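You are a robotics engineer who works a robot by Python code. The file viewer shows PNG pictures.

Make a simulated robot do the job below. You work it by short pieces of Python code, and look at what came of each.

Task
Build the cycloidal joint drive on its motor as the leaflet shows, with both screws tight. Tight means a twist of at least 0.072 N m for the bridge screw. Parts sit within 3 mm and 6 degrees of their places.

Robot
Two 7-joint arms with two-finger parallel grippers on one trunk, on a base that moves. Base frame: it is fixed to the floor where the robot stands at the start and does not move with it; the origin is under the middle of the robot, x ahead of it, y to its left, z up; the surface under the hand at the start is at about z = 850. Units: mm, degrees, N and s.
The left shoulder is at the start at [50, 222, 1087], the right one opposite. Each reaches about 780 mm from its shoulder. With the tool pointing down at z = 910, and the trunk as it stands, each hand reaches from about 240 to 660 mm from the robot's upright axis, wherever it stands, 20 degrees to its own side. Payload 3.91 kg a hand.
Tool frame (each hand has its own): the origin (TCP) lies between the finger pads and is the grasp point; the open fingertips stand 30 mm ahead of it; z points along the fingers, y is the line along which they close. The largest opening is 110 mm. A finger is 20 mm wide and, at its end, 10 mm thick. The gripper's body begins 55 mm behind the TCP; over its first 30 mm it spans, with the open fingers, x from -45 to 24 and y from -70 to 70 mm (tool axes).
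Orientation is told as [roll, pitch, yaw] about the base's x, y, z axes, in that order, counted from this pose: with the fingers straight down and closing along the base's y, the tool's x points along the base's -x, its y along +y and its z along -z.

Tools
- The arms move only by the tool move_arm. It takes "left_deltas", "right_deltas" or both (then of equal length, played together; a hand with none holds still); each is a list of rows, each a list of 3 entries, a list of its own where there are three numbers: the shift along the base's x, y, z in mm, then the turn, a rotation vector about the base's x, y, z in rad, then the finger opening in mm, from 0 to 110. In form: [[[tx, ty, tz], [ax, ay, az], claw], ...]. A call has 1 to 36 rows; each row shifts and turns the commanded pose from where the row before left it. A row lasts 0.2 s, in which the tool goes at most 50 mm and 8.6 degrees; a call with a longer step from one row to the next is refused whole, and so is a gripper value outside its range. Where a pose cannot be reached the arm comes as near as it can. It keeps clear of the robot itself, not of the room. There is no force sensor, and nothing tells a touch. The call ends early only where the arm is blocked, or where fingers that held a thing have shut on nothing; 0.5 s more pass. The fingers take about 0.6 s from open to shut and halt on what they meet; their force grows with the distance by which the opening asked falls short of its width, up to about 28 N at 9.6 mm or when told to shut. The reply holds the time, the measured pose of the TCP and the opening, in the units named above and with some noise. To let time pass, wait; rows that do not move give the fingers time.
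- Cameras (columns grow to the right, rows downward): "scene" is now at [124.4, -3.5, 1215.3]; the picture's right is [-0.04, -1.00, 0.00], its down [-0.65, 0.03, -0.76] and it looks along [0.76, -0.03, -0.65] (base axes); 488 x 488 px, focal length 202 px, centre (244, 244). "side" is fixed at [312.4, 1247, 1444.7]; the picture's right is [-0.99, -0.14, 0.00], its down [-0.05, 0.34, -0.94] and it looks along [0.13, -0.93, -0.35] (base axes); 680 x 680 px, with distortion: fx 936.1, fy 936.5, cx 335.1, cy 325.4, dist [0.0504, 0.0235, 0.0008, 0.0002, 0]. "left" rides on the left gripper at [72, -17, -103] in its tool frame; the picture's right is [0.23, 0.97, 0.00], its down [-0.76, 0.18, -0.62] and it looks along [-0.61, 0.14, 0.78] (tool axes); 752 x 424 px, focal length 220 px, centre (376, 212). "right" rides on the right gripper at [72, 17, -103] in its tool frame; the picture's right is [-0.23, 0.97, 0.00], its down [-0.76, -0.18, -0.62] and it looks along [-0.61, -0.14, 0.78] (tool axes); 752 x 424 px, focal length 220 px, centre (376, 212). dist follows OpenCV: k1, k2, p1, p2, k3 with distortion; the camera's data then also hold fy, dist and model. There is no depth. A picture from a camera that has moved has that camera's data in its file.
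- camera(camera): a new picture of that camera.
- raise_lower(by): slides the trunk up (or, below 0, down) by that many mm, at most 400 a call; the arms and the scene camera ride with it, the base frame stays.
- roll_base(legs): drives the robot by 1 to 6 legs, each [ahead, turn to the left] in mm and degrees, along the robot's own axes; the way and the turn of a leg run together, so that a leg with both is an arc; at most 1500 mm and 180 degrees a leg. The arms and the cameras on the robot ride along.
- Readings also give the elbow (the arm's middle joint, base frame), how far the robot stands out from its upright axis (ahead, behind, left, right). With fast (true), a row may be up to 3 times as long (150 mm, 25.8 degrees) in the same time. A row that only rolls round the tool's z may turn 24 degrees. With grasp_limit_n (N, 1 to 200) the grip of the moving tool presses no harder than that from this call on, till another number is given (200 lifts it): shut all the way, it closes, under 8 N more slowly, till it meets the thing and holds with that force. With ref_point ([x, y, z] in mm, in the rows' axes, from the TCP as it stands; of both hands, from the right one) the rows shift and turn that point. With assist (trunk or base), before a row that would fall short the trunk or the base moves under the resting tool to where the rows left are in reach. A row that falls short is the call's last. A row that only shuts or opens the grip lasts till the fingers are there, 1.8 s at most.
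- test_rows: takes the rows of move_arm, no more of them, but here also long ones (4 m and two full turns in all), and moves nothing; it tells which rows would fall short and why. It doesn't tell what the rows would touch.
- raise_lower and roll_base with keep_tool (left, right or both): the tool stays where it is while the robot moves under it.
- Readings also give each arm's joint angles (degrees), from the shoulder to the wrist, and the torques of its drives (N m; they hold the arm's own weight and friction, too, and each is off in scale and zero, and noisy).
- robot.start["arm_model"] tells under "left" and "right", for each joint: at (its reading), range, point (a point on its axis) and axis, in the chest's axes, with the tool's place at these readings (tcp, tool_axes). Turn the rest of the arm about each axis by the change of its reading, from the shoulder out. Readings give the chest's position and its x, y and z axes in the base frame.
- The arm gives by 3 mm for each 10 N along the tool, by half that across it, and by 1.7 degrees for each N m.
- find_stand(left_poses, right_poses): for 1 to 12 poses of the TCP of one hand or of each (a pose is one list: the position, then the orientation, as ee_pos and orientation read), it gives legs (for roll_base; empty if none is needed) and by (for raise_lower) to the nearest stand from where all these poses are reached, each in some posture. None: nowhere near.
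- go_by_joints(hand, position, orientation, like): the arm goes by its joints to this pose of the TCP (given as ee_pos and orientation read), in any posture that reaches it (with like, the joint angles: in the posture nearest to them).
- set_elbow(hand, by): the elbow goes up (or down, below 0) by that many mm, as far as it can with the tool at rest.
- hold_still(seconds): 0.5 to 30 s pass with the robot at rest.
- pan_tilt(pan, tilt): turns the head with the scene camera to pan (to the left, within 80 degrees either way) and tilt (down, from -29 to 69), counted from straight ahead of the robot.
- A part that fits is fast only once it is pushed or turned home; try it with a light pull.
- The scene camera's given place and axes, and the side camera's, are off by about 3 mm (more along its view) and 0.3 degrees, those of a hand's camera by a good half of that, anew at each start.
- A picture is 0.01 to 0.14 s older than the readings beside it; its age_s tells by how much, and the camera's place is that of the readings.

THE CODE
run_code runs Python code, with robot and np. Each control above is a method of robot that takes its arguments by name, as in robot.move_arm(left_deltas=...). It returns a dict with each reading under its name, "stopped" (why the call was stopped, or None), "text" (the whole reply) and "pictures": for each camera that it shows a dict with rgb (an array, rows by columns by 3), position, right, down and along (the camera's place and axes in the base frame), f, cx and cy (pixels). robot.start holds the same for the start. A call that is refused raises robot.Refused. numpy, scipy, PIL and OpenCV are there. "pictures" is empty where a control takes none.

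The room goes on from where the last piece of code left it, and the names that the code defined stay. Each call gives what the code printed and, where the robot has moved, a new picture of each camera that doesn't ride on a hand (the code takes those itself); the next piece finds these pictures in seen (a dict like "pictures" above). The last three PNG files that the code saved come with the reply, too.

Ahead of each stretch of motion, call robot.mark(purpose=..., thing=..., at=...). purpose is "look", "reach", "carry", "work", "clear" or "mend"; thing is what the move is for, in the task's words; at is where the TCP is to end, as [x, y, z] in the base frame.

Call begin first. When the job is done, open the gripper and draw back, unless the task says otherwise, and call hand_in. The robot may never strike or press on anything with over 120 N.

Request:
begin()

```text
The code runs in /workdir/runs/start0.
time_s: 0.0
left_ee_pos: [377.6, 143.3, 1220.5]
left_orientation: [0.1, 0.1, 0.0]
left_gripper_width: 109.8
left_joint angles: [135.6, 30.6, -91.4, 82.3, -51.5, 115.2, -119.8]
left_joint torques: [10.82, -1.07, 5.83, -2.7, -0.07, -0.05, -0.07]
left_elbow: [238.1, 353.2, 1276.5]
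right_ee_pos: [379.3, -140.7, 1099.7]
right_orientation: [0.0, 0.0, 0.0]
right_gripper_width: 109.8
right_joint angles: [105.5, 36.4, -69.3, 103.4, 111.0, -115.2, 74.1]
right_joint torques: [7.78, -0.76, 5.88, -1.9, -0.28, -0.08, -0.02]
right_elbow: [290.4, -384.1, 1160.9]
trunk travel left (down, up): [-329.0, 154.0]
robot x, y, heading: [-1.3, 0.3, -0.1]
stands out: [424.0, 293.0, 419.0, 452.0]
chest position: [0.2, -0.7, 1086.1]
chest axes: [[1.0, 0.0, 0.0], [0.0, 1.0, 0.0], [0.0, 0.0, 1.0]]
head pan, tilt: [-2.4, 40.8]
at 0 s; pictures: scene, side
```

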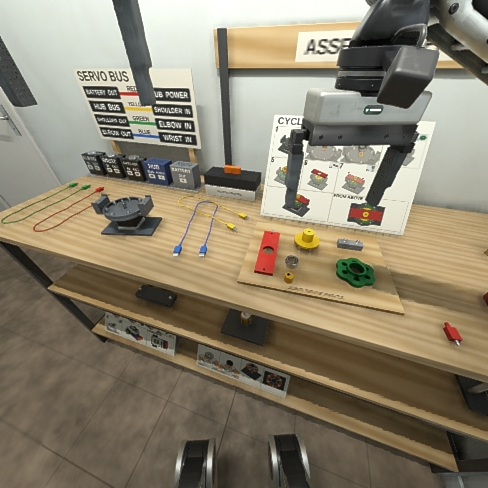

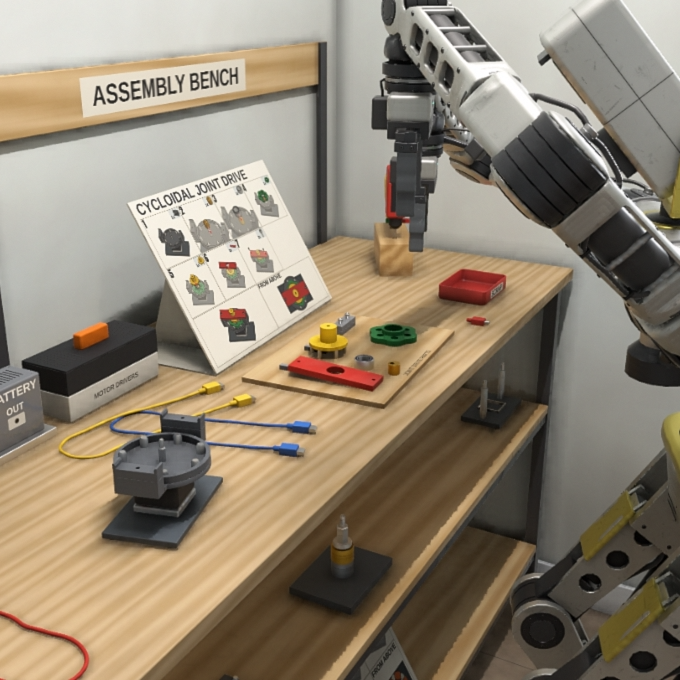

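```python
from PIL import Image
import cv2
print(robot.start.keys())
print(robot.start['arm_model'])
P={}
for c in ['scene','side','left','right']:
    r=robot.camera(camera=c)
    P[c]=r['pictures'][c]
    print(c,{k:v for k,v in P[c].items() if k!='rgb'})
def sv(name,img,box=None,s=1):
    im=Image.fromarray(np.asarray(img).astype(np.uint8))
    if box: im=im.crop(box)
    if s!=1: im=im.resize((int(im.width*s),int(im.height*s)),Image.LANCZOS)
    im.save(name)
sv('l.png',P['left']['rgb'],s=2)
sv('r.png',P['right']['rgb'],s=2)
sv('s.png',P['side']['rgb'],(120,150,350,380),5)
```

```text
dict_keys(['stopped', 'text', 'time_s', 'left_ee_pos', 'left_orientation', 'left_gripper_width', 'left_joint angles', 'left_joint torques', 'left_elbow', 'right_ee_pos', 'right_orientation', 'right_gripper_width', 'right_joint angles', 'right_joint torques', 'right_elbow', 'trunk travel left (down, up)', 'robot x, y, heading', 'stands out', 'chest position', 'chest axes', 'head pan, tilt', 'pictures', 'arm_model'])
{'left': {'at': [135.59, 30.55, -91.4, 82.3, -51.51, 115.16, -119.84], 'range': [[-66.0, 170.0], [-23.0, 147.0], [-147.0, 147.0], [2.0, 144.0], [-164.0, 164.0], [-115.0, 115.0], [-172.0, 172.0]], 'point': [[50.0, 157.8, 0.0], [50.0, 222.2, 0.0], [103.8, 267.6, 54.9], [236.8, 356.3, 190.0], [289.3, 296.3, 240.5], [377.5, 142.6, 323.7], [377.5, 142.6, 268.7]], 'axis': [[0.0, -1.0, 0.0], [-0.7144, 0.0, 0.6998], [-0.6026, -0.5083, -0.6152], [0.7055, 0.021, -0.7084], [-0.4504, 0.785, -0.4253], [0.8674, 0.4977, 0.0], [-0.0001, 0.0001, 1.0]], 'slides': [False, False, False, False, False, False, False], 'tcp': [377.5, 142.6, 133.7], 'tool_axes': [[-1.0, -0.0001, -0.0001], [-0.0001, 1.0, -0.0001], [0.0001, -0.0001, -1.0]]}, 'right': {'at': [105.55, 36.38, -69.33, 103.42, 110.96, -115.16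, 74.14], 'range': [[-66.0, 170.0], [-23.0, 147.0], [-147.0, 147.0], [2.0, 144.0], [-164.0, 164.0], [-115.0, 115.0], [-172.0, 172.0]], 'point': [[50.0, -157.8, 0.0], [50.0, -222.2, 0.0], [119.2, -275.2, 19.3], [289.6, -383.7, 74.0], [329.6, -311.5, 119.7], [378.2, -141.1, 203.0], [378.2, -141.0, 148.0]], 'axis': [[0.0, -1.0, 0.0], [0.268, 0.0, -0.9634], [0.7756, -0.5931, 0.2158], [-0.4525, -0.2842, 0.8453], [0.2479, 0.8704, 0.4253], [0.9618, -0.2738, -0.0004], [-0.0003, 0.0002, -1.0]], 'slides': [False, False, False, False, False, False, False], 'tcp': [378.1, -141.0, 13.0], 'tool_axes': [[-1.0, 0.0004, 0.0003], [0.0004, 1.0, 0.0002], [-0.0003, 0.0002, -1.0]]}}
scene {'position': array([ 124.4,   -3.5, 1215.3]), 'right': array([-0.0417, -0.9991,  0.    ]), 'down': array([-0.6527,  0.0273, -0.7571]), 'along': array([ 0.7565, -0.0316, -0.6533]), 'f': 201.8, 'cx': 244.0, 'cy': 244.0, 'age_s': 0.015}
side {'position': array([ 312.4, 1247. , 1444.7]), 'right': array([-0.9906, -0.1368,  0.    ]), 'down': array([-0.0476,  0.3446, -0.9375]), 'along': array([ 0.1282, -0.9287, -0.3479]), 'f': 936.1, 'cx': 335.1, 'cy': 325.4, 'fy': 936.5, 'dist': array([0.0504, 0.0235, 0.0008, 0.0002, 0.    ]), 'model': 'radial', 'age_s': 0.093}
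left {'position': array([ 305.8,  125.8, 1324. ]), 'right': array([-2.263e-01,  9.740e-01, -5.000e-04]), 'down': array([0.7621, 0.1774, 0.6225]), 'along': array([ 0.6066,  0.1404, -0.7825]), 'f': 220.4, 'cx': 376.0, 'cy': 212.0, 'age_s': 0.021}
right {'position': array([ 305.6, -122.1, 1203.5]), 'right': array([2.274e-01, 9.737e-01, 6.000e-04]), 'down': array([ 0.7622, -0.1784,  0.6223]), 'along': array([ 0.6061, -0.1411, -0.7828]), 'f': 220.4, 'cx': 376.0, 'cy': 212.0, 'age_s': 0.033}
at 0 s; pictures: l.png, r.png, s.png
```

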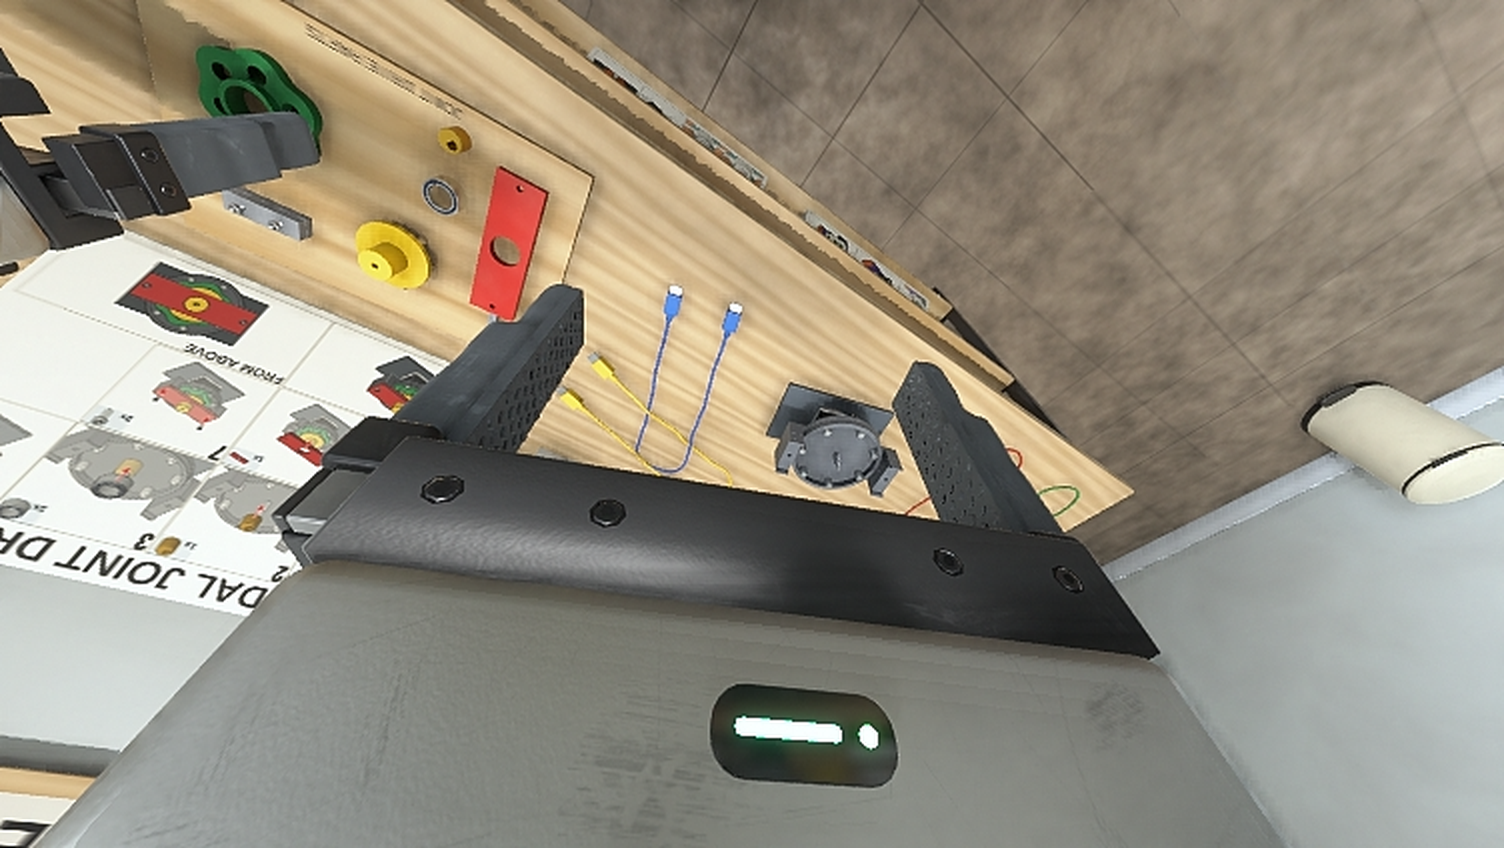

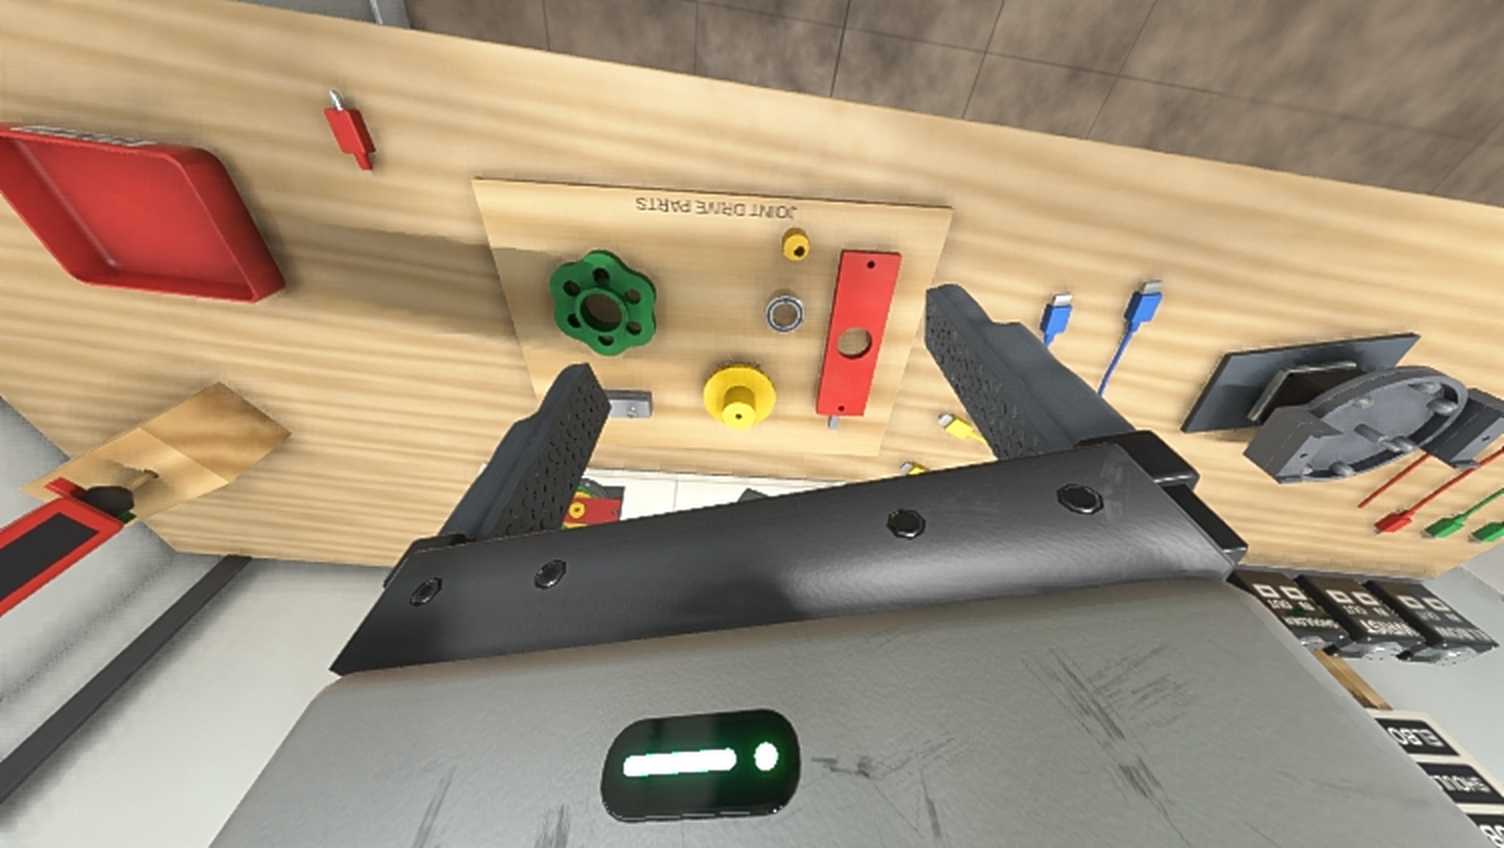

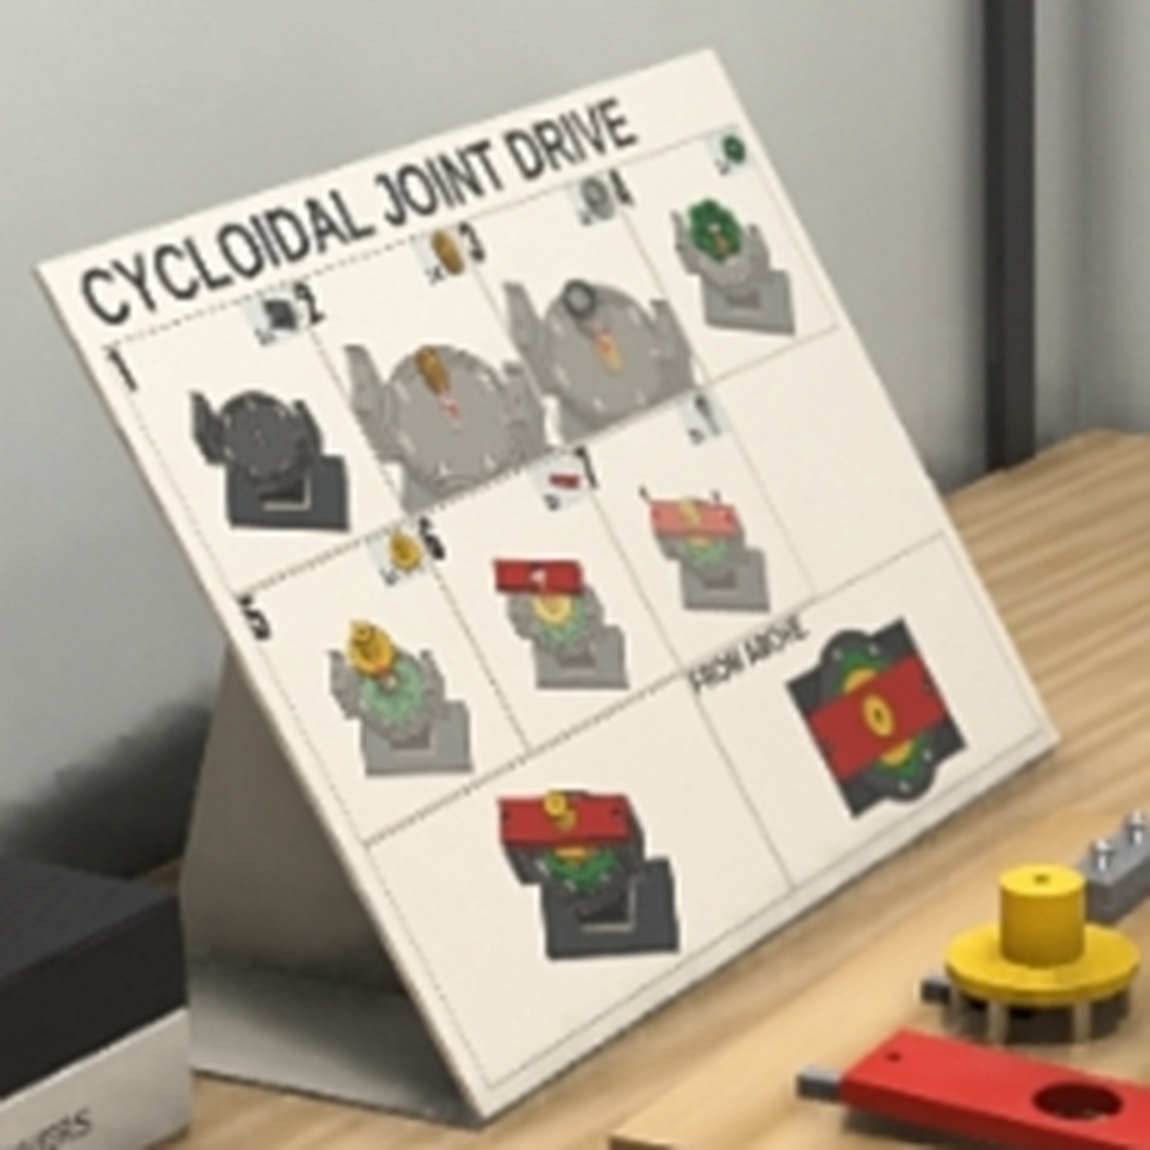

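```python
def grab(c,n=1):
    ims=[];ps=[]
    for i in range(n):
        p=robot.camera(camera=c)['pictures'][c]
        ims.append(p['rgb'].astype(float));ps.append(p)
    q=dict(ps[-1]);q['rgb']=np.mean(ims,0).round().astype(np.uint8)
    for k in ['position','right','down','along']:
        q[k]=np.mean([np.array(p[k],float) for p in ps],0)
    return q
P={c:grab(c,6) for c in ['scene','side','left','right']}
sv('a.png',P['side']['rgb'],(270,290,470,420),7)
sv('b.png',P['side']['rgb'],(90,395,240,555),7)
sv('c.png',P['side']['rgb'],(350,140,530,340),6)
```

```text
at 0 s; pictures: a.png, b.png, c.png
```

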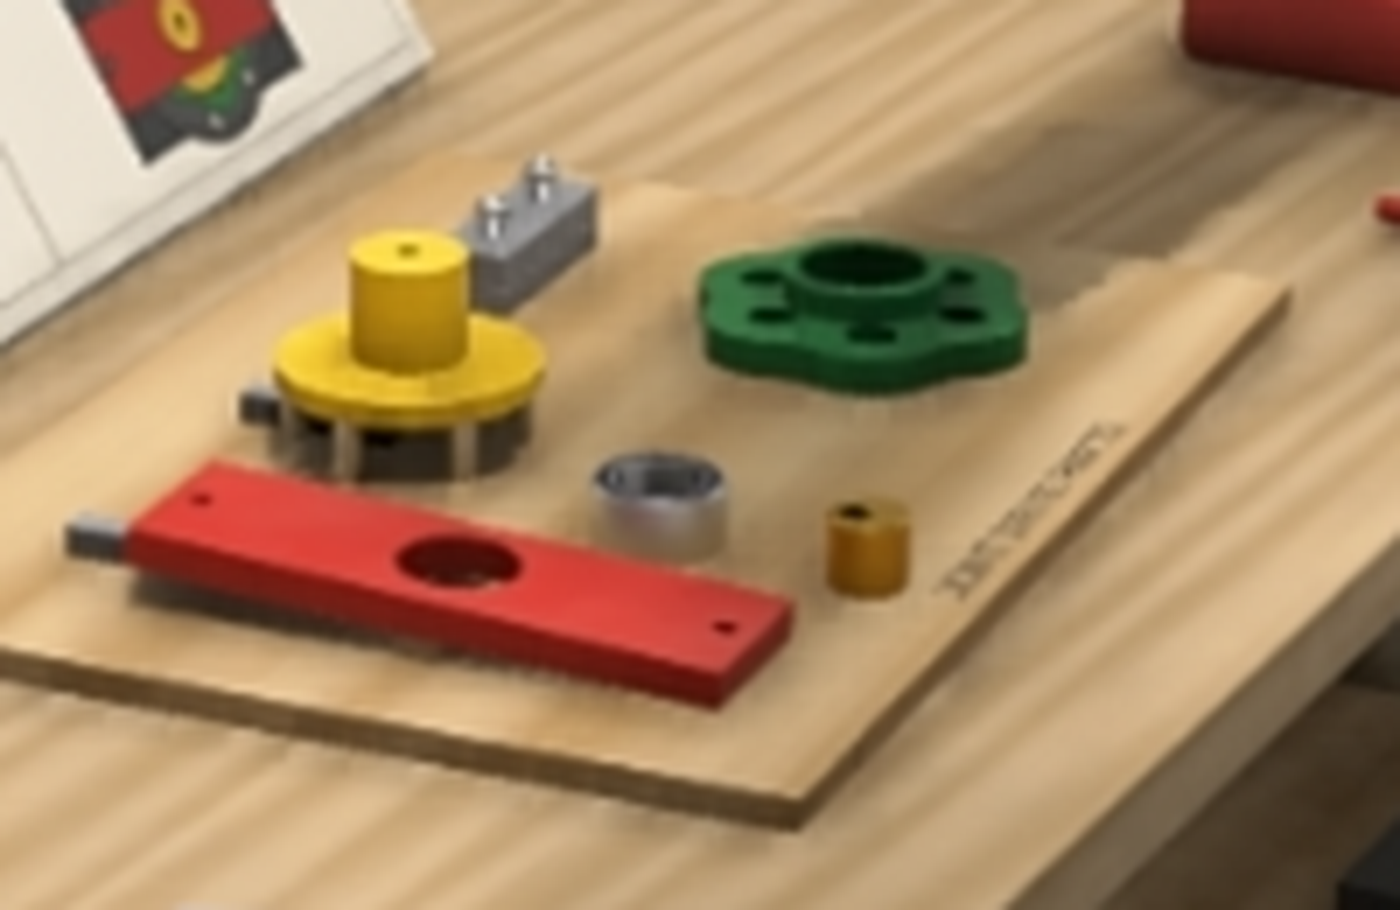

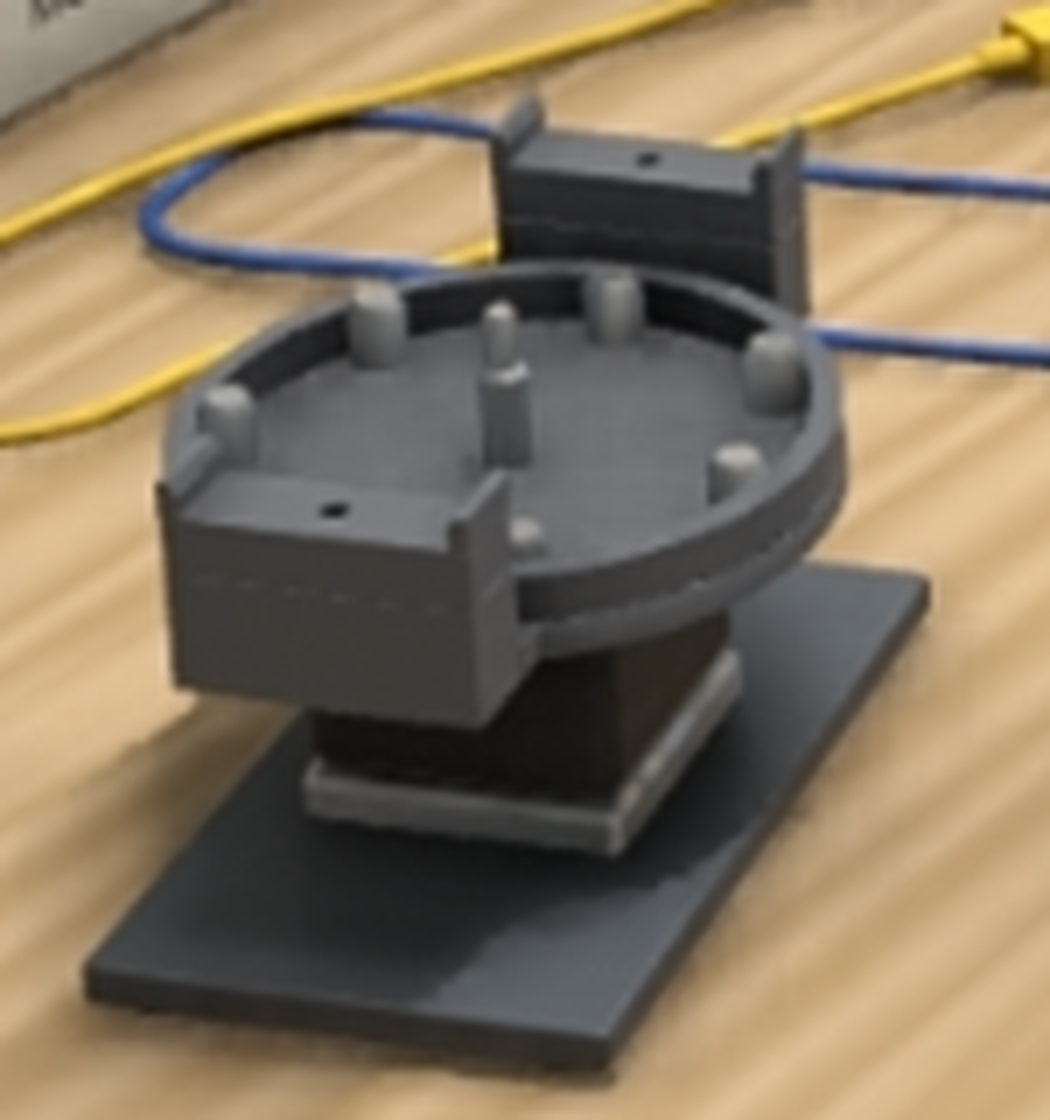

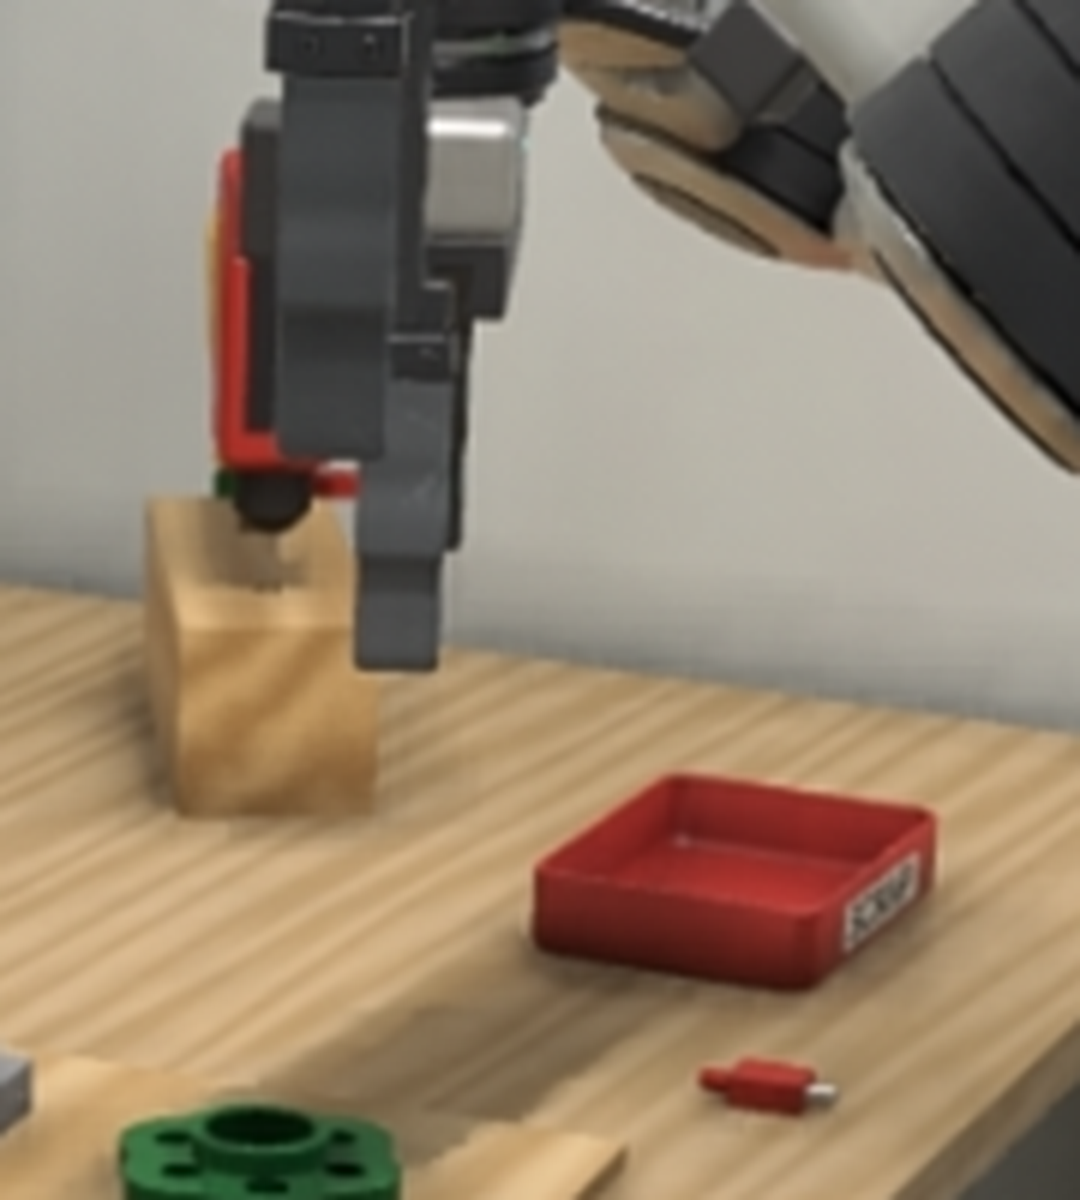

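```python
from scipy.spatial.transform import Rotation as Rot
from scipy.optimize import least_squares
np.set_printoptions(precision=2,suppress=True,linewidth=160)
def axes(p):
    M=np.array([p['right'],p['down'],p['along']],float)
    U,_,V=np.linalg.svd(M);return U@V
def proj(p,X):
    X=np.asarray(X,float)
    c=(X-np.array(p['position']))@axes(p).T
    x=c[...,0]/c[...,2];y=c[...,1]/c[...,2]
    if 'dist' in p:
        k1,k2,p1,p2,k3=p['dist'];r2=x*x+y*y
        d=1+k1*r2+k2*r2*r2+k3*r2**3
        x,y=x*d+2*p1*x*y+p2*(r2+2*x*x),y*d+p1*(r2+2*y*y)+2*p2*x*y
    return np.stack([p['cx']+p['f']*x,p['cy']+p.get('fy',p['f'])*y],-1)
def ray(p,uv):
    uv=np.asarray(uv,float)
    x=(uv[...,0]-p['cx'])/p['f'];y=(uv[...,1]-p['cy'])/p.get('fy',p['f'])
    if 'dist' in p:
        k1,k2,p1,p2,k3=p['dist'];x0,y0=x,y
        for _ in range(10):
            r2=x*x+y*y;d=1+k1*r2+k2*r2*r2+k3*r2**3
            x,y=(x0-2*p1*x*y-p2*(r2+2*x*x))/d,(y0-p1*(r2+2*y*y)-2*p2*x*y)/d
    d=np.stack([x,y,np.ones_like(x)],-1)@axes(p)
    return d/np.linalg.norm(d,axis=-1,keepdims=True)
def onz(p,uv,z):
    d=ray(p,uv);o=np.array(p['position'],float)
    return o+d*((z-o[2])/d[...,2])[...,None]
def tri(obs):
    A=np.zeros((3,3));b=np.zeros(3)
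    for p,uv in obs:
        d=ray(p,uv);M=np.eye(3)-np.outer(d,d);A+=M;b+=M@np.array(p['position'],float)
    X=np.linalg.solve(A,b)
    return X,[np.round(proj(p,X)-uv,1) for p,uv in obs]
def ortho(p,c,half,z,res=0.25):
    # top view: up = +x, left = +y
    n=int(2*half/res)
    g=(np.arange(n)-n/2+0.5)*res
    X=np.stack([c[0]-g[:,None]+0*g[None,:],c[1]-g[None,:]+0*g[:,None],np.full((n,n),z)],-1)
    uv=proj(p,X).astype(np.float32)-0.5
    return cv2.remap(p['rgb'],uv[...,0],uv[...,1],cv2.INTER_CUBIC)
robot.mark(purpose='look',thing='screwdriver',at=[379,-141,1100])
r=robot.pan_tilt(pan=-40,tilt=30)
print(r['text'])
S1=grab('scene',6)
sv('a.png',S1['rgb'],s=3)
```

```text
time_s: 1.4
left_ee_pos: [377.6, 143.3, 1220.5]
left_orientation: [0.1, 0.1, 0.0]
left_gripper_width: 109.8
left_joint angles: [135.6, 30.6, -91.4, 82.3, -51.5, 115.2, -119.8]
left_joint torques: [11.02, -1.21, 5.68, -2.75, -0.11, -0.06, -0.03]
left_elbow: [238.1, 353.2, 1276.5]
right_ee_pos: [379.3, -140.7, 1099.7]
right_orientation: [0.0, 0.0, 0.0]
right_gripper_width: 109.8
right_joint angles: [105.5, 36.4, -69.3, 103.4, 111.0, -115.2, 74.1]
right_joint torques: [7.78, -0.69, 5.87, -1.93, -0.23, -0.1, -0.03]
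right_elbow: [290.4, -384.1, 1160.9]
trunk travel left (down, up): [-329.0, 154.0]
robot x, y, heading: [-1.3, 0.3, -0.1]
stands out: [424.0, 293.0, 419.0, 452.0]
chest position: [0.2, -0.7, 1086.1]
chest axes: [[1.0, 0.0, 0.0], [0.0, 1.0, 0.0], [0.0, 0.0, 1.0]]
head pan, tilt: [-39.9, 30.1]
at 1 s; pictures: scene, side, a.png
```

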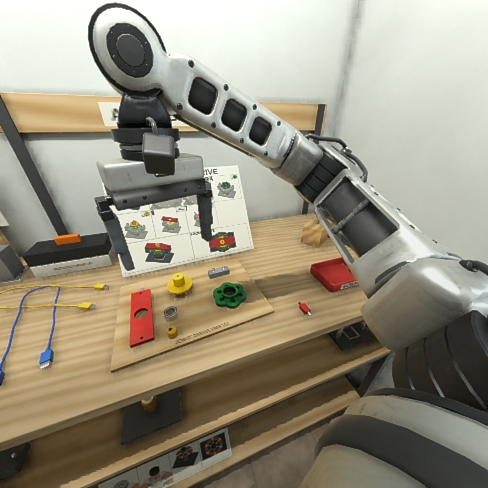

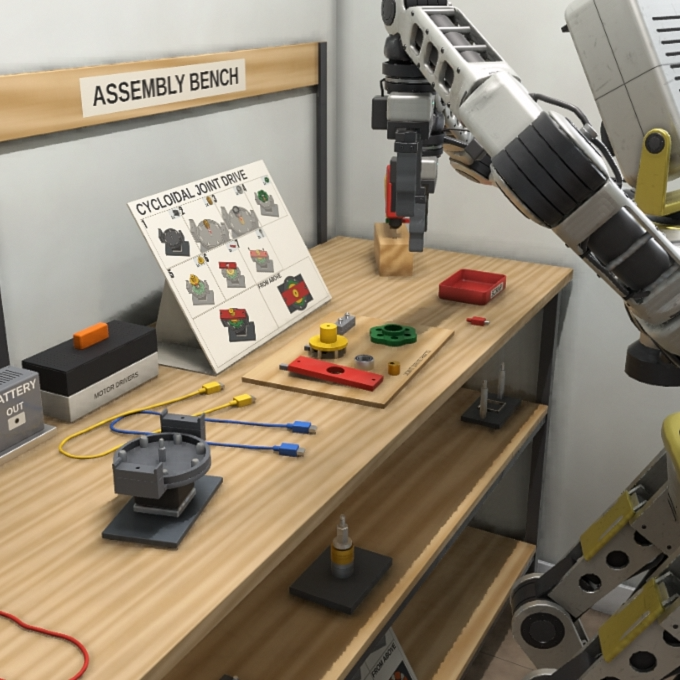

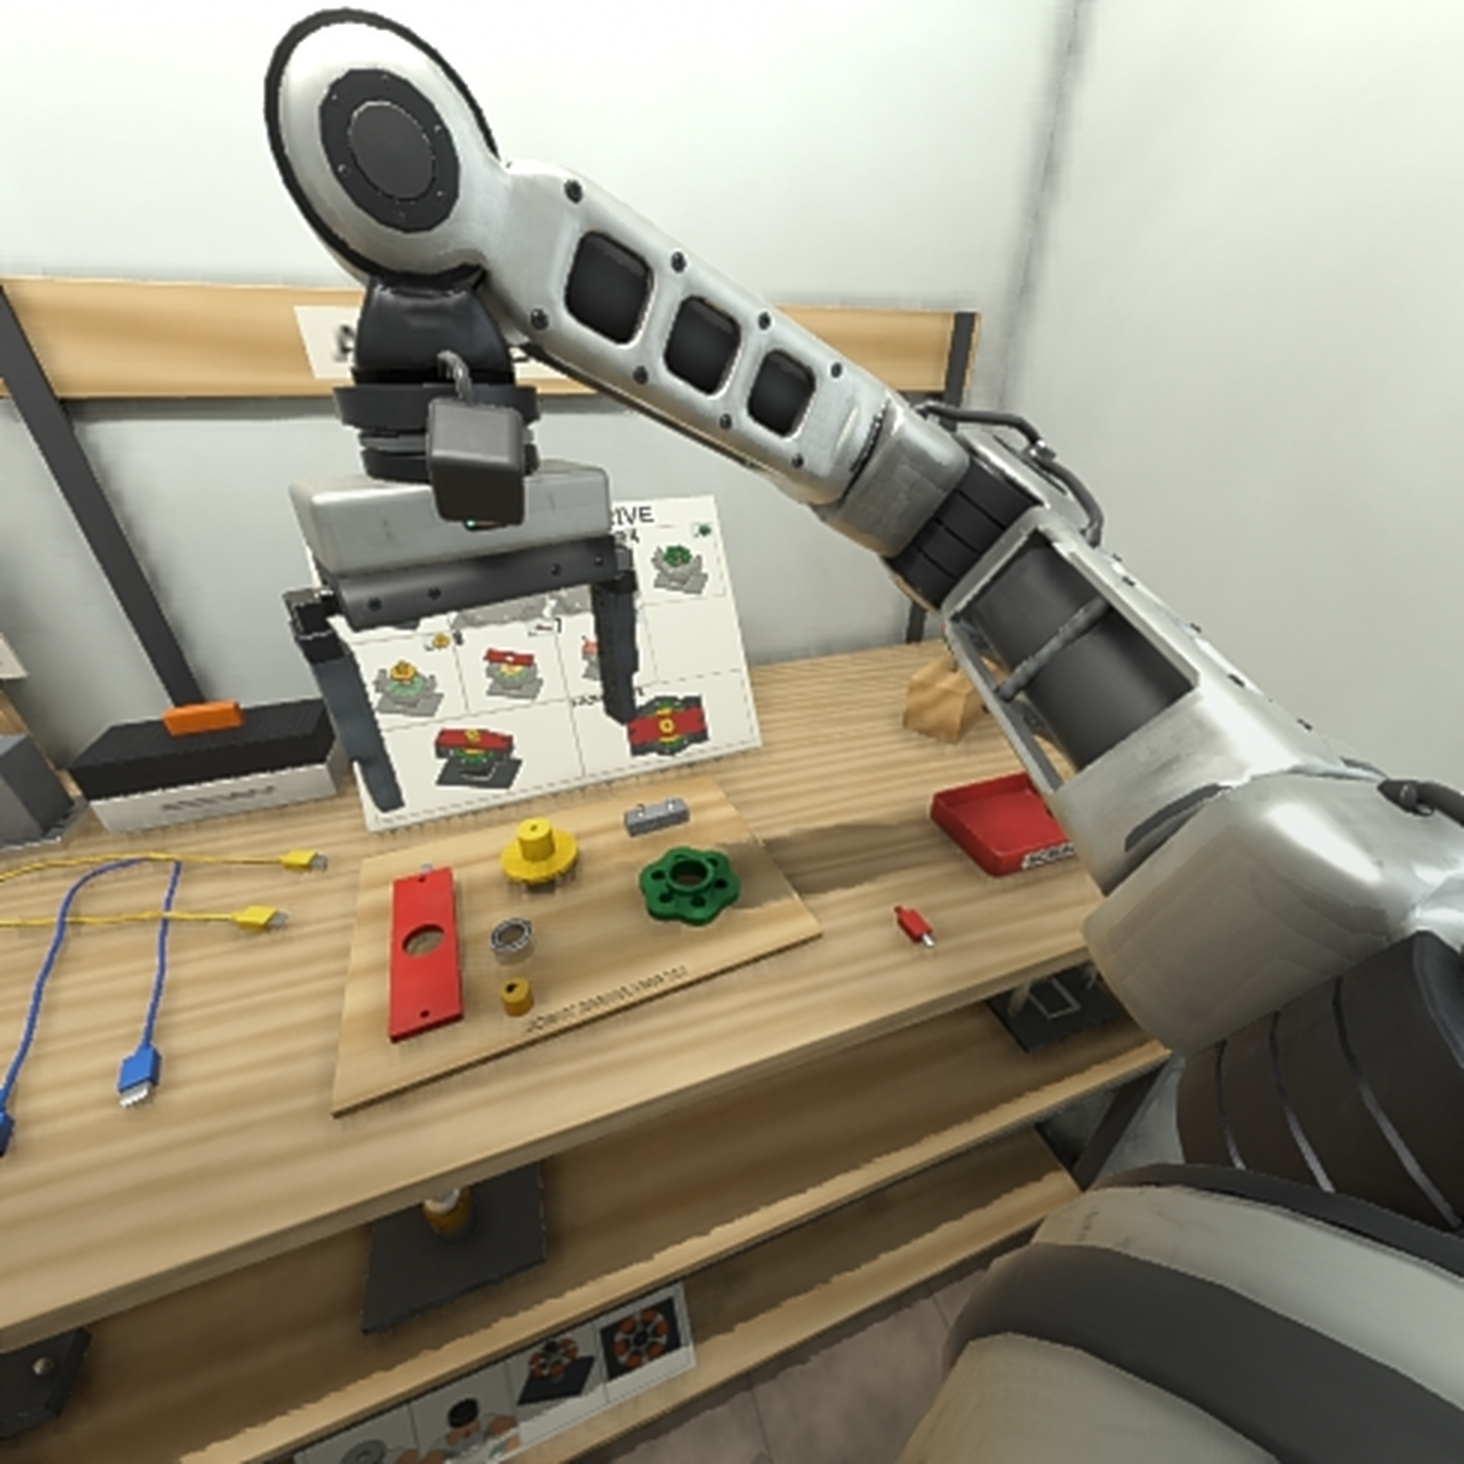

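```python
from PIL import ImageDraw
def zoom(p,box,s,pts=None,gain=1.0,gamma=1.0,step=None):
    img=p['rgb'] if isinstance(p,dict) else p
    img=(np.clip((img/255.)**gamma*gain,0,1)*255).astype(np.uint8)
    box=[int(b) for b in box]
    im=Image.fromarray(img).crop(box);im=im.resize((im.width*s,im.height*s),Image.BICUBIC)
    d=ImageDraw.Draw(im)
    step=step or (10 if s>=5 else 20)
    for u in range((box[0]//step+1)*step,box[2],step):
        x=(u-box[0])*s;d.line([x,0,x,8],fill=(255,0,255));d.text((x+2,8),str(u),fill=(255,0,255))
    for v in range((box[1]//step+1)*step,box[3],step):
        y=(v-box[1])*s;d.line([0,y,8,y],fill=(255,0,255));d.text((10,y-5),str(v),fill=(255,0,255))
    if pts is not None:
        for u,v in np.reshape(pts,(-1,2)):
            x=(u-box[0])*s;y=(v-box[1])*s;d.ellipse([x-1,y-1,x+1,y+1],fill=(0,255,255))
    return im
def hcat(ims):
    ims=[Image.fromarray(i) if isinstance(i,np.ndarray) else i for i in ims]
    o=Image.new('RGB',(sum(i.width for i in ims),max(i.height for i in ims)));x=0
    for i in ims:o.paste(i,(x,0));x+=i.width
    return o
def vcat(ims):
    ims=[Image.fromarray(i) if isinstance(i,np.ndarray) else i for i in ims]
    o=Image.new('RGB',(max(i.width for i in ims),sum(i.height for i in ims)));y=0
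    for i in ims:o.paste(i,(0,y));y+=i.height
    return o
sd,L,R,sc=P['side'],P['left'],P['right'],P['scene']
A=lambda x,y:(270+x/7,290+y/7)
B=lambda x,y:(90+x/7,395+y/7)
h=lambda x,y:(x/2,y/2)
t=lambda x,y:(x/3,y/3)
print('yellow top',tri([(sd,A(408,250)),(L,h(374,265)),(R,h(739,416)),(S1,t(534,827))]))
print('bridge hole near',tri([(sd,A(725,627)),(L,h(520,188)),(R,h(870,264)),(S1,t(425,1013))]))
print('bridge hole far',tri([(sd,A(201,498)),(L,h(492,306)),(R,h(840,408)),(S1,t(421,879))]))
print('bearing',tri([(sd,A(660,476)),(L,h(440,197)),(R,h(785,314)),(S1,t(511,935))]))
print('cam hole',tri([(sd,A(853,512)),(L,h(452,145)),(R,h(799,251)),(S1,t(510,988))]))
print('disc',tri([(sd,A(863,263)),(R,h(600,311)),(S1,t(689,872))]))
print('screw1',tri([(sd,A(493,203)),(L,h(274,226)),(R,h(631,413)),(S1,t(641,807))]))
print('screw2',tri([(sd,A(541,165)),(L,h(235,208)),(S1,t(671,801))]))
print('shaft top',tri([(sd,B(500,305)),(L,h(838,460)),(R,h(1408,447))]))
print('hole left',tri([(sd,B(335,510)),(L,h(886,477))]))
print('hole right',tri([(sd,B(648,159)),(L,h(785,455))]))
print('board corner',tri([(sd,A(800,797)),(L,h(594,178)),(R,h(952,208)),(S1,t(333,1112))]))
print('board corner2',tri([(sd,A(1288,280)),(R,h(473,179)),(S1,t(820,933))]))
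print('driver hole',tri([(sd,(350+265/6,140+588/6)),(R,h(155,473))]))
hcat([zoom(L,(370,180,470,260),8,gamma=.7),zoom(R,(600,160,752,250),7,gamma=.7)]).save('a.png')
zoom(R,(0,180,160,320),8).save('b.png')
zoom(R,(260,100,470,230),7).save('c.png')
```

```text
yellow top (array([ 522.18, -185.48,  908.3 ]), [array([-0.4, -0.8]), array([ 1.1, -0.1]), array([-1. , -0.3]), array([-0.3, -0. ])])
bridge hole near (array([434.4 , -63.06, 869.65]), [array([-0.3, -0.6]), array([ 0.8, -0.2]), array([-1.4,  0. ]), array([-0.6,  0.2])])
bridge hole far (array([556.67, -98.73, 878.37]), [array([-0.3, -0.5]), array([ 0.8, -0.2]), array([-0.5, -0.3]), array([ 0. , -0.3])])
bearing (array([ 456.39, -132.2 ,  875.69]), [array([-0.4, -0.5]), array([ 1.2, -0.6]), array([-1.2, -0. ]), array([-0.4, -0.3])])
cam hole (array([ 410.54, -113.3 ,  877.32]), [array([-0.3, -0.6]), array([ 1.1, -0.3]), array([-1.1,  0.1]), array([-0.3, -0.1])])
disc (array([ 420.71, -271.35,  877.81]), [array([-0.2, -0.4]), array([-0.1,  0.2]), array([0. , 0.5])])
screw1 (array([ 515.38, -284.7 ,  884.4 ]), [array([-0.5, -0.6]), array([ 0.7, -0.6]), array([-0.6,  0.2]), array([-0.1,  0.1])])
screw2 (array([ 506.46, -313.57,  884.03]), [array([-0.3, -0.2]), array([ 0.6, -0.5]), array([ 0.1, -0.3])])
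shaft top (array([638.51, 312.42, 945.17]), [array([4.6, 0.1]), array([1.8, 3.4]), array([-7.3, -1.6])])
hole left (array([649.64, 374.96, 939.67]), [array([1.1, 0.9]), array([-0.1,  0.6])])
hole right (array([640.23, 243.44, 938.95]), [array([-0.4, -0.3]), array([ 0.1, -0.3])])
board corner (array([412.36,  -0.95, 858.25]), [array([-0.4, -0.1]), array([ 0.1, -0.9]), array([-1.5,  0.5]), array([-1.4,  0.2])])
board corner2 (array([ 317.16, -321.61,  859.83]), [array([-0.5, -0.3]), array([ 0.5, -0.3]), array([0.4, 0.2])])
driver hole (array([ 454.75, -703.02,  921.94]), [array([-0.5, -0.5]), array([-0. , -0.9])])
at 1 s; pictures: a.png, b.png, c.png
```

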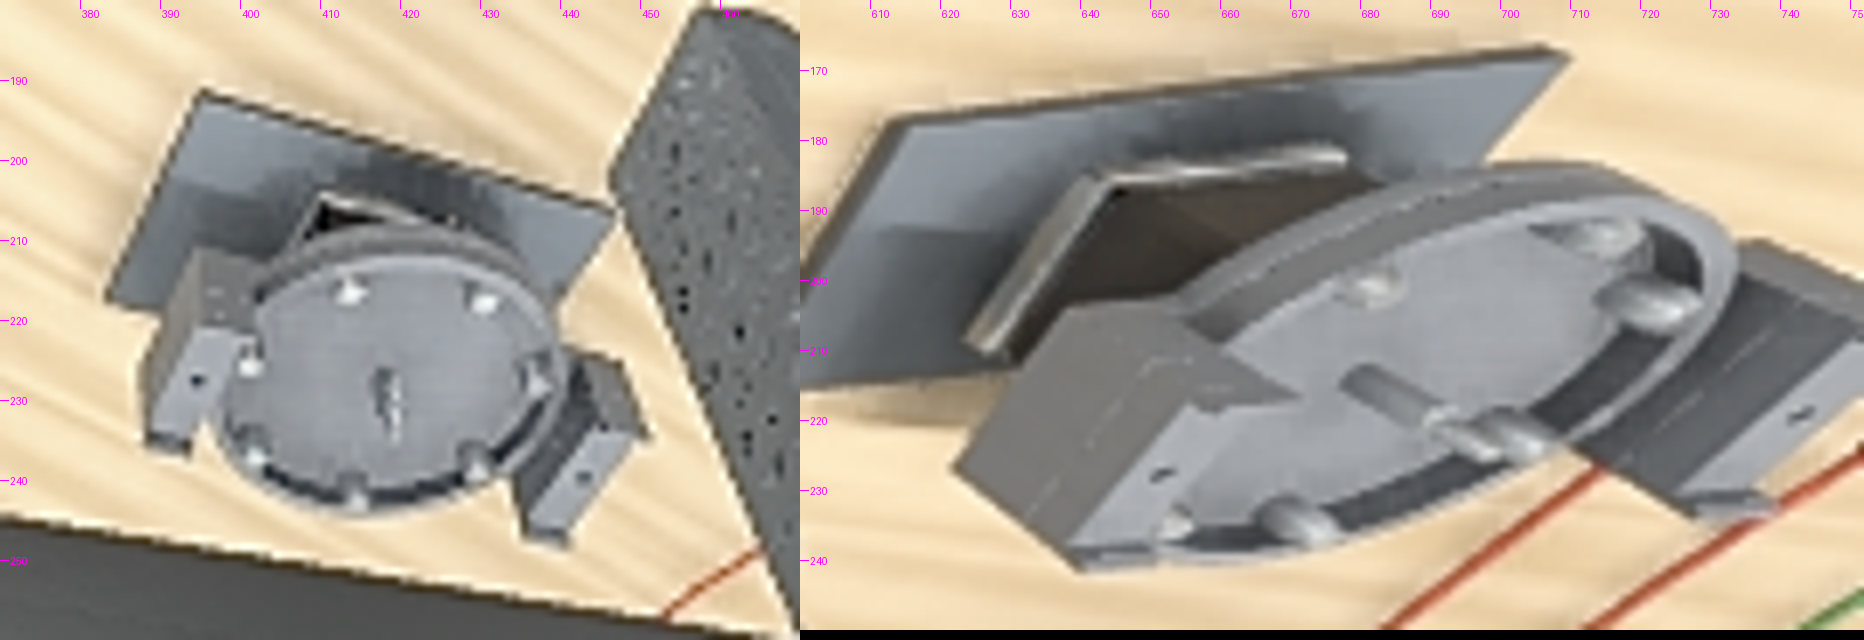

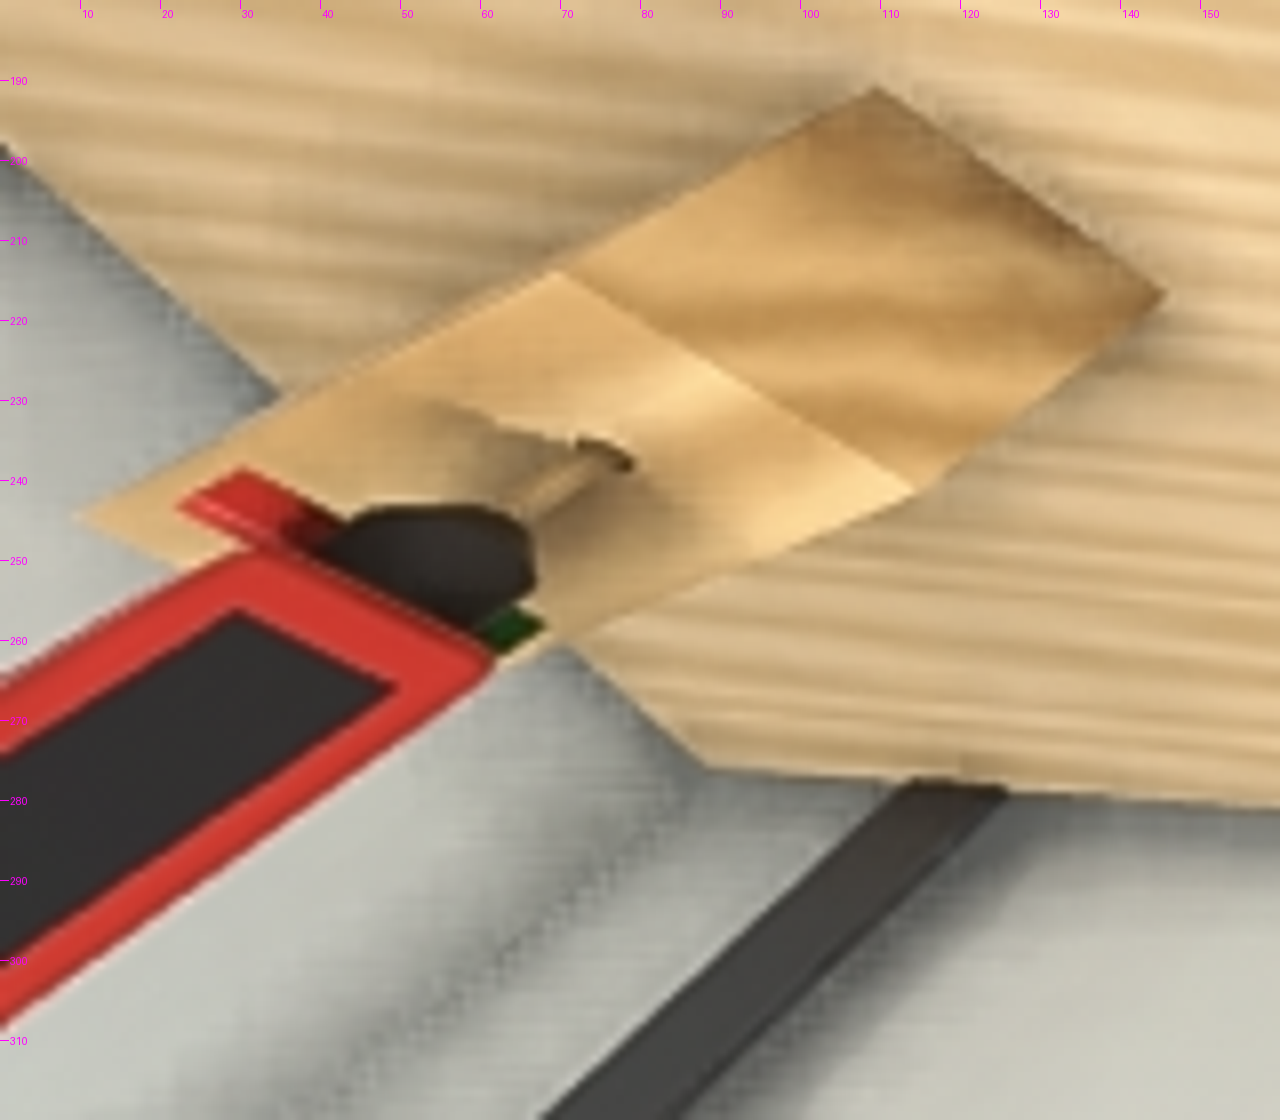

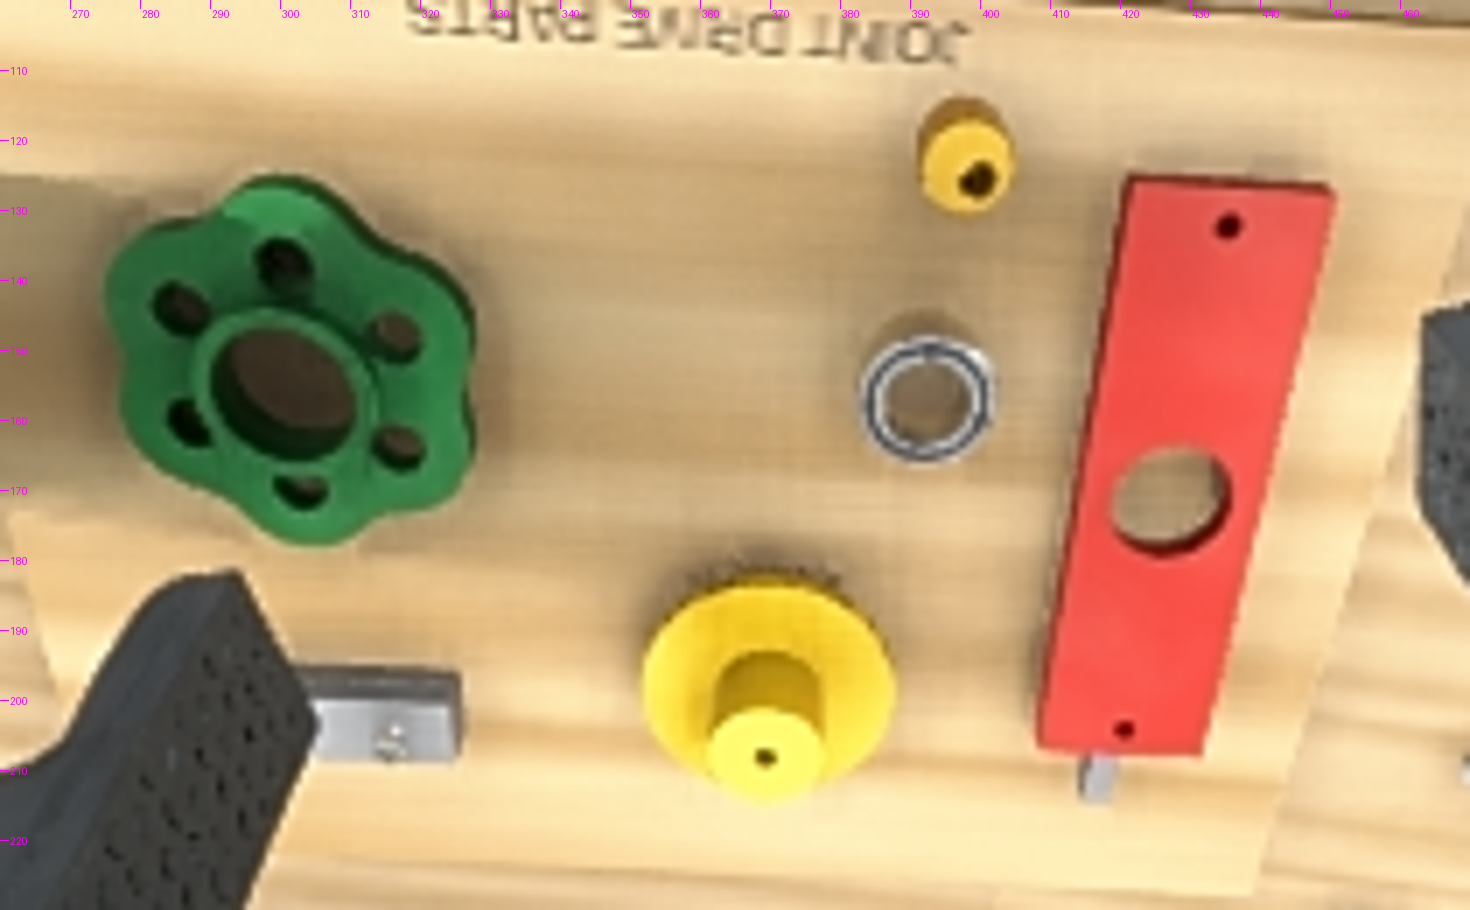

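```python
print('bench edge',onz(sd,(572,268),850),onz(sd,(152,680),850),onz(sc,(488,365),850),onz(sc,(0,238),850))
print('knee',tri([(sd,(513,612)),(sc,(197,440))]))
print('shelf', tri([(sd,(343,517)),(S1,t(445,1185))]))
# leaflet rectify from side
src=np.float32([[120+33/5,150+266/5],[120+711/5,150+48/5],[120+1058/5,150+740/5],[120+484/5,150+1115/5]])-0.5
dst=np.float32([[0,0],[1500,0],[1500,1060],[0,1060]])
H=cv2.getPerspectiveTransform(src,dst)
Image.fromarray(cv2.warpPerspective(sd['rgb'],H,(1500,1060),flags=cv2.INTER_CUBIC)).save('a.png')
zoom(L['rgb'][::-1,::-1].copy(),(520,110,752,310),7).save('b.png')
hcat([zoom(sd,(270,315,360,385),12),zoom(S1,(120,265,200,355),10)]).save('c.png')
lp=[[408,-115,890,0,0,0],[456,-132,890,0,0,0],[421,-271,890,0,0,-30],[522,-185,920,0,0,-30],[506,-314,905,0,0,-30],[645,309,1000,0,0,0],[650,375,980,0,0,0]]
print(robot.find_stand(left_poses=lp))
print(robot.find_stand(right_poses=lp))
print(robot.find_stand(right_poses=[[455,-703,1100,0,0,0],[650,375,1150,0,0,0]]))
```

```text
bench edge [  69.54 -767.43  850.  ] [569.47 589.4  850.  ] [ 228.2  -407.08  850.  ] [602.97 677.39 850.  ]
knee (array([198.88,  97.68, 586.63]), [array([10.3,  2.5]), array([ 1.7, -8.9])])
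shelf (array([470.05, -33.19, 636.77]), [array([4., 3.]), array([-0.6, -3.4])])
{'stopped': None, 'text': 'legs: [[0.0, 45.0], [106.1, 0.0], [0.0, -105.0]]\nby: 0.0', 'legs': [[0.0, 45.0], [106.1, 0.0], [0.0, -105.0]], 'by': 0.0, 'pictures': {}}
{'stopped': None, 'text': 'legs: [[0.0, 63.4], [335.4, 0.0], [0.0, -48.4]]\nby: 0.0', 'legs': [[0.0, 63.4], [335.4, 0.0], [0.0, -48.4]], 'by': 0.0, 'pictures': {}}
{'stopped': None, 'text': 'legs: None\nby: None', 'legs': None, 'by': None, 'pictures': {}}
at 1 s; pictures: scene, side, a.png, b.png, c.png
```

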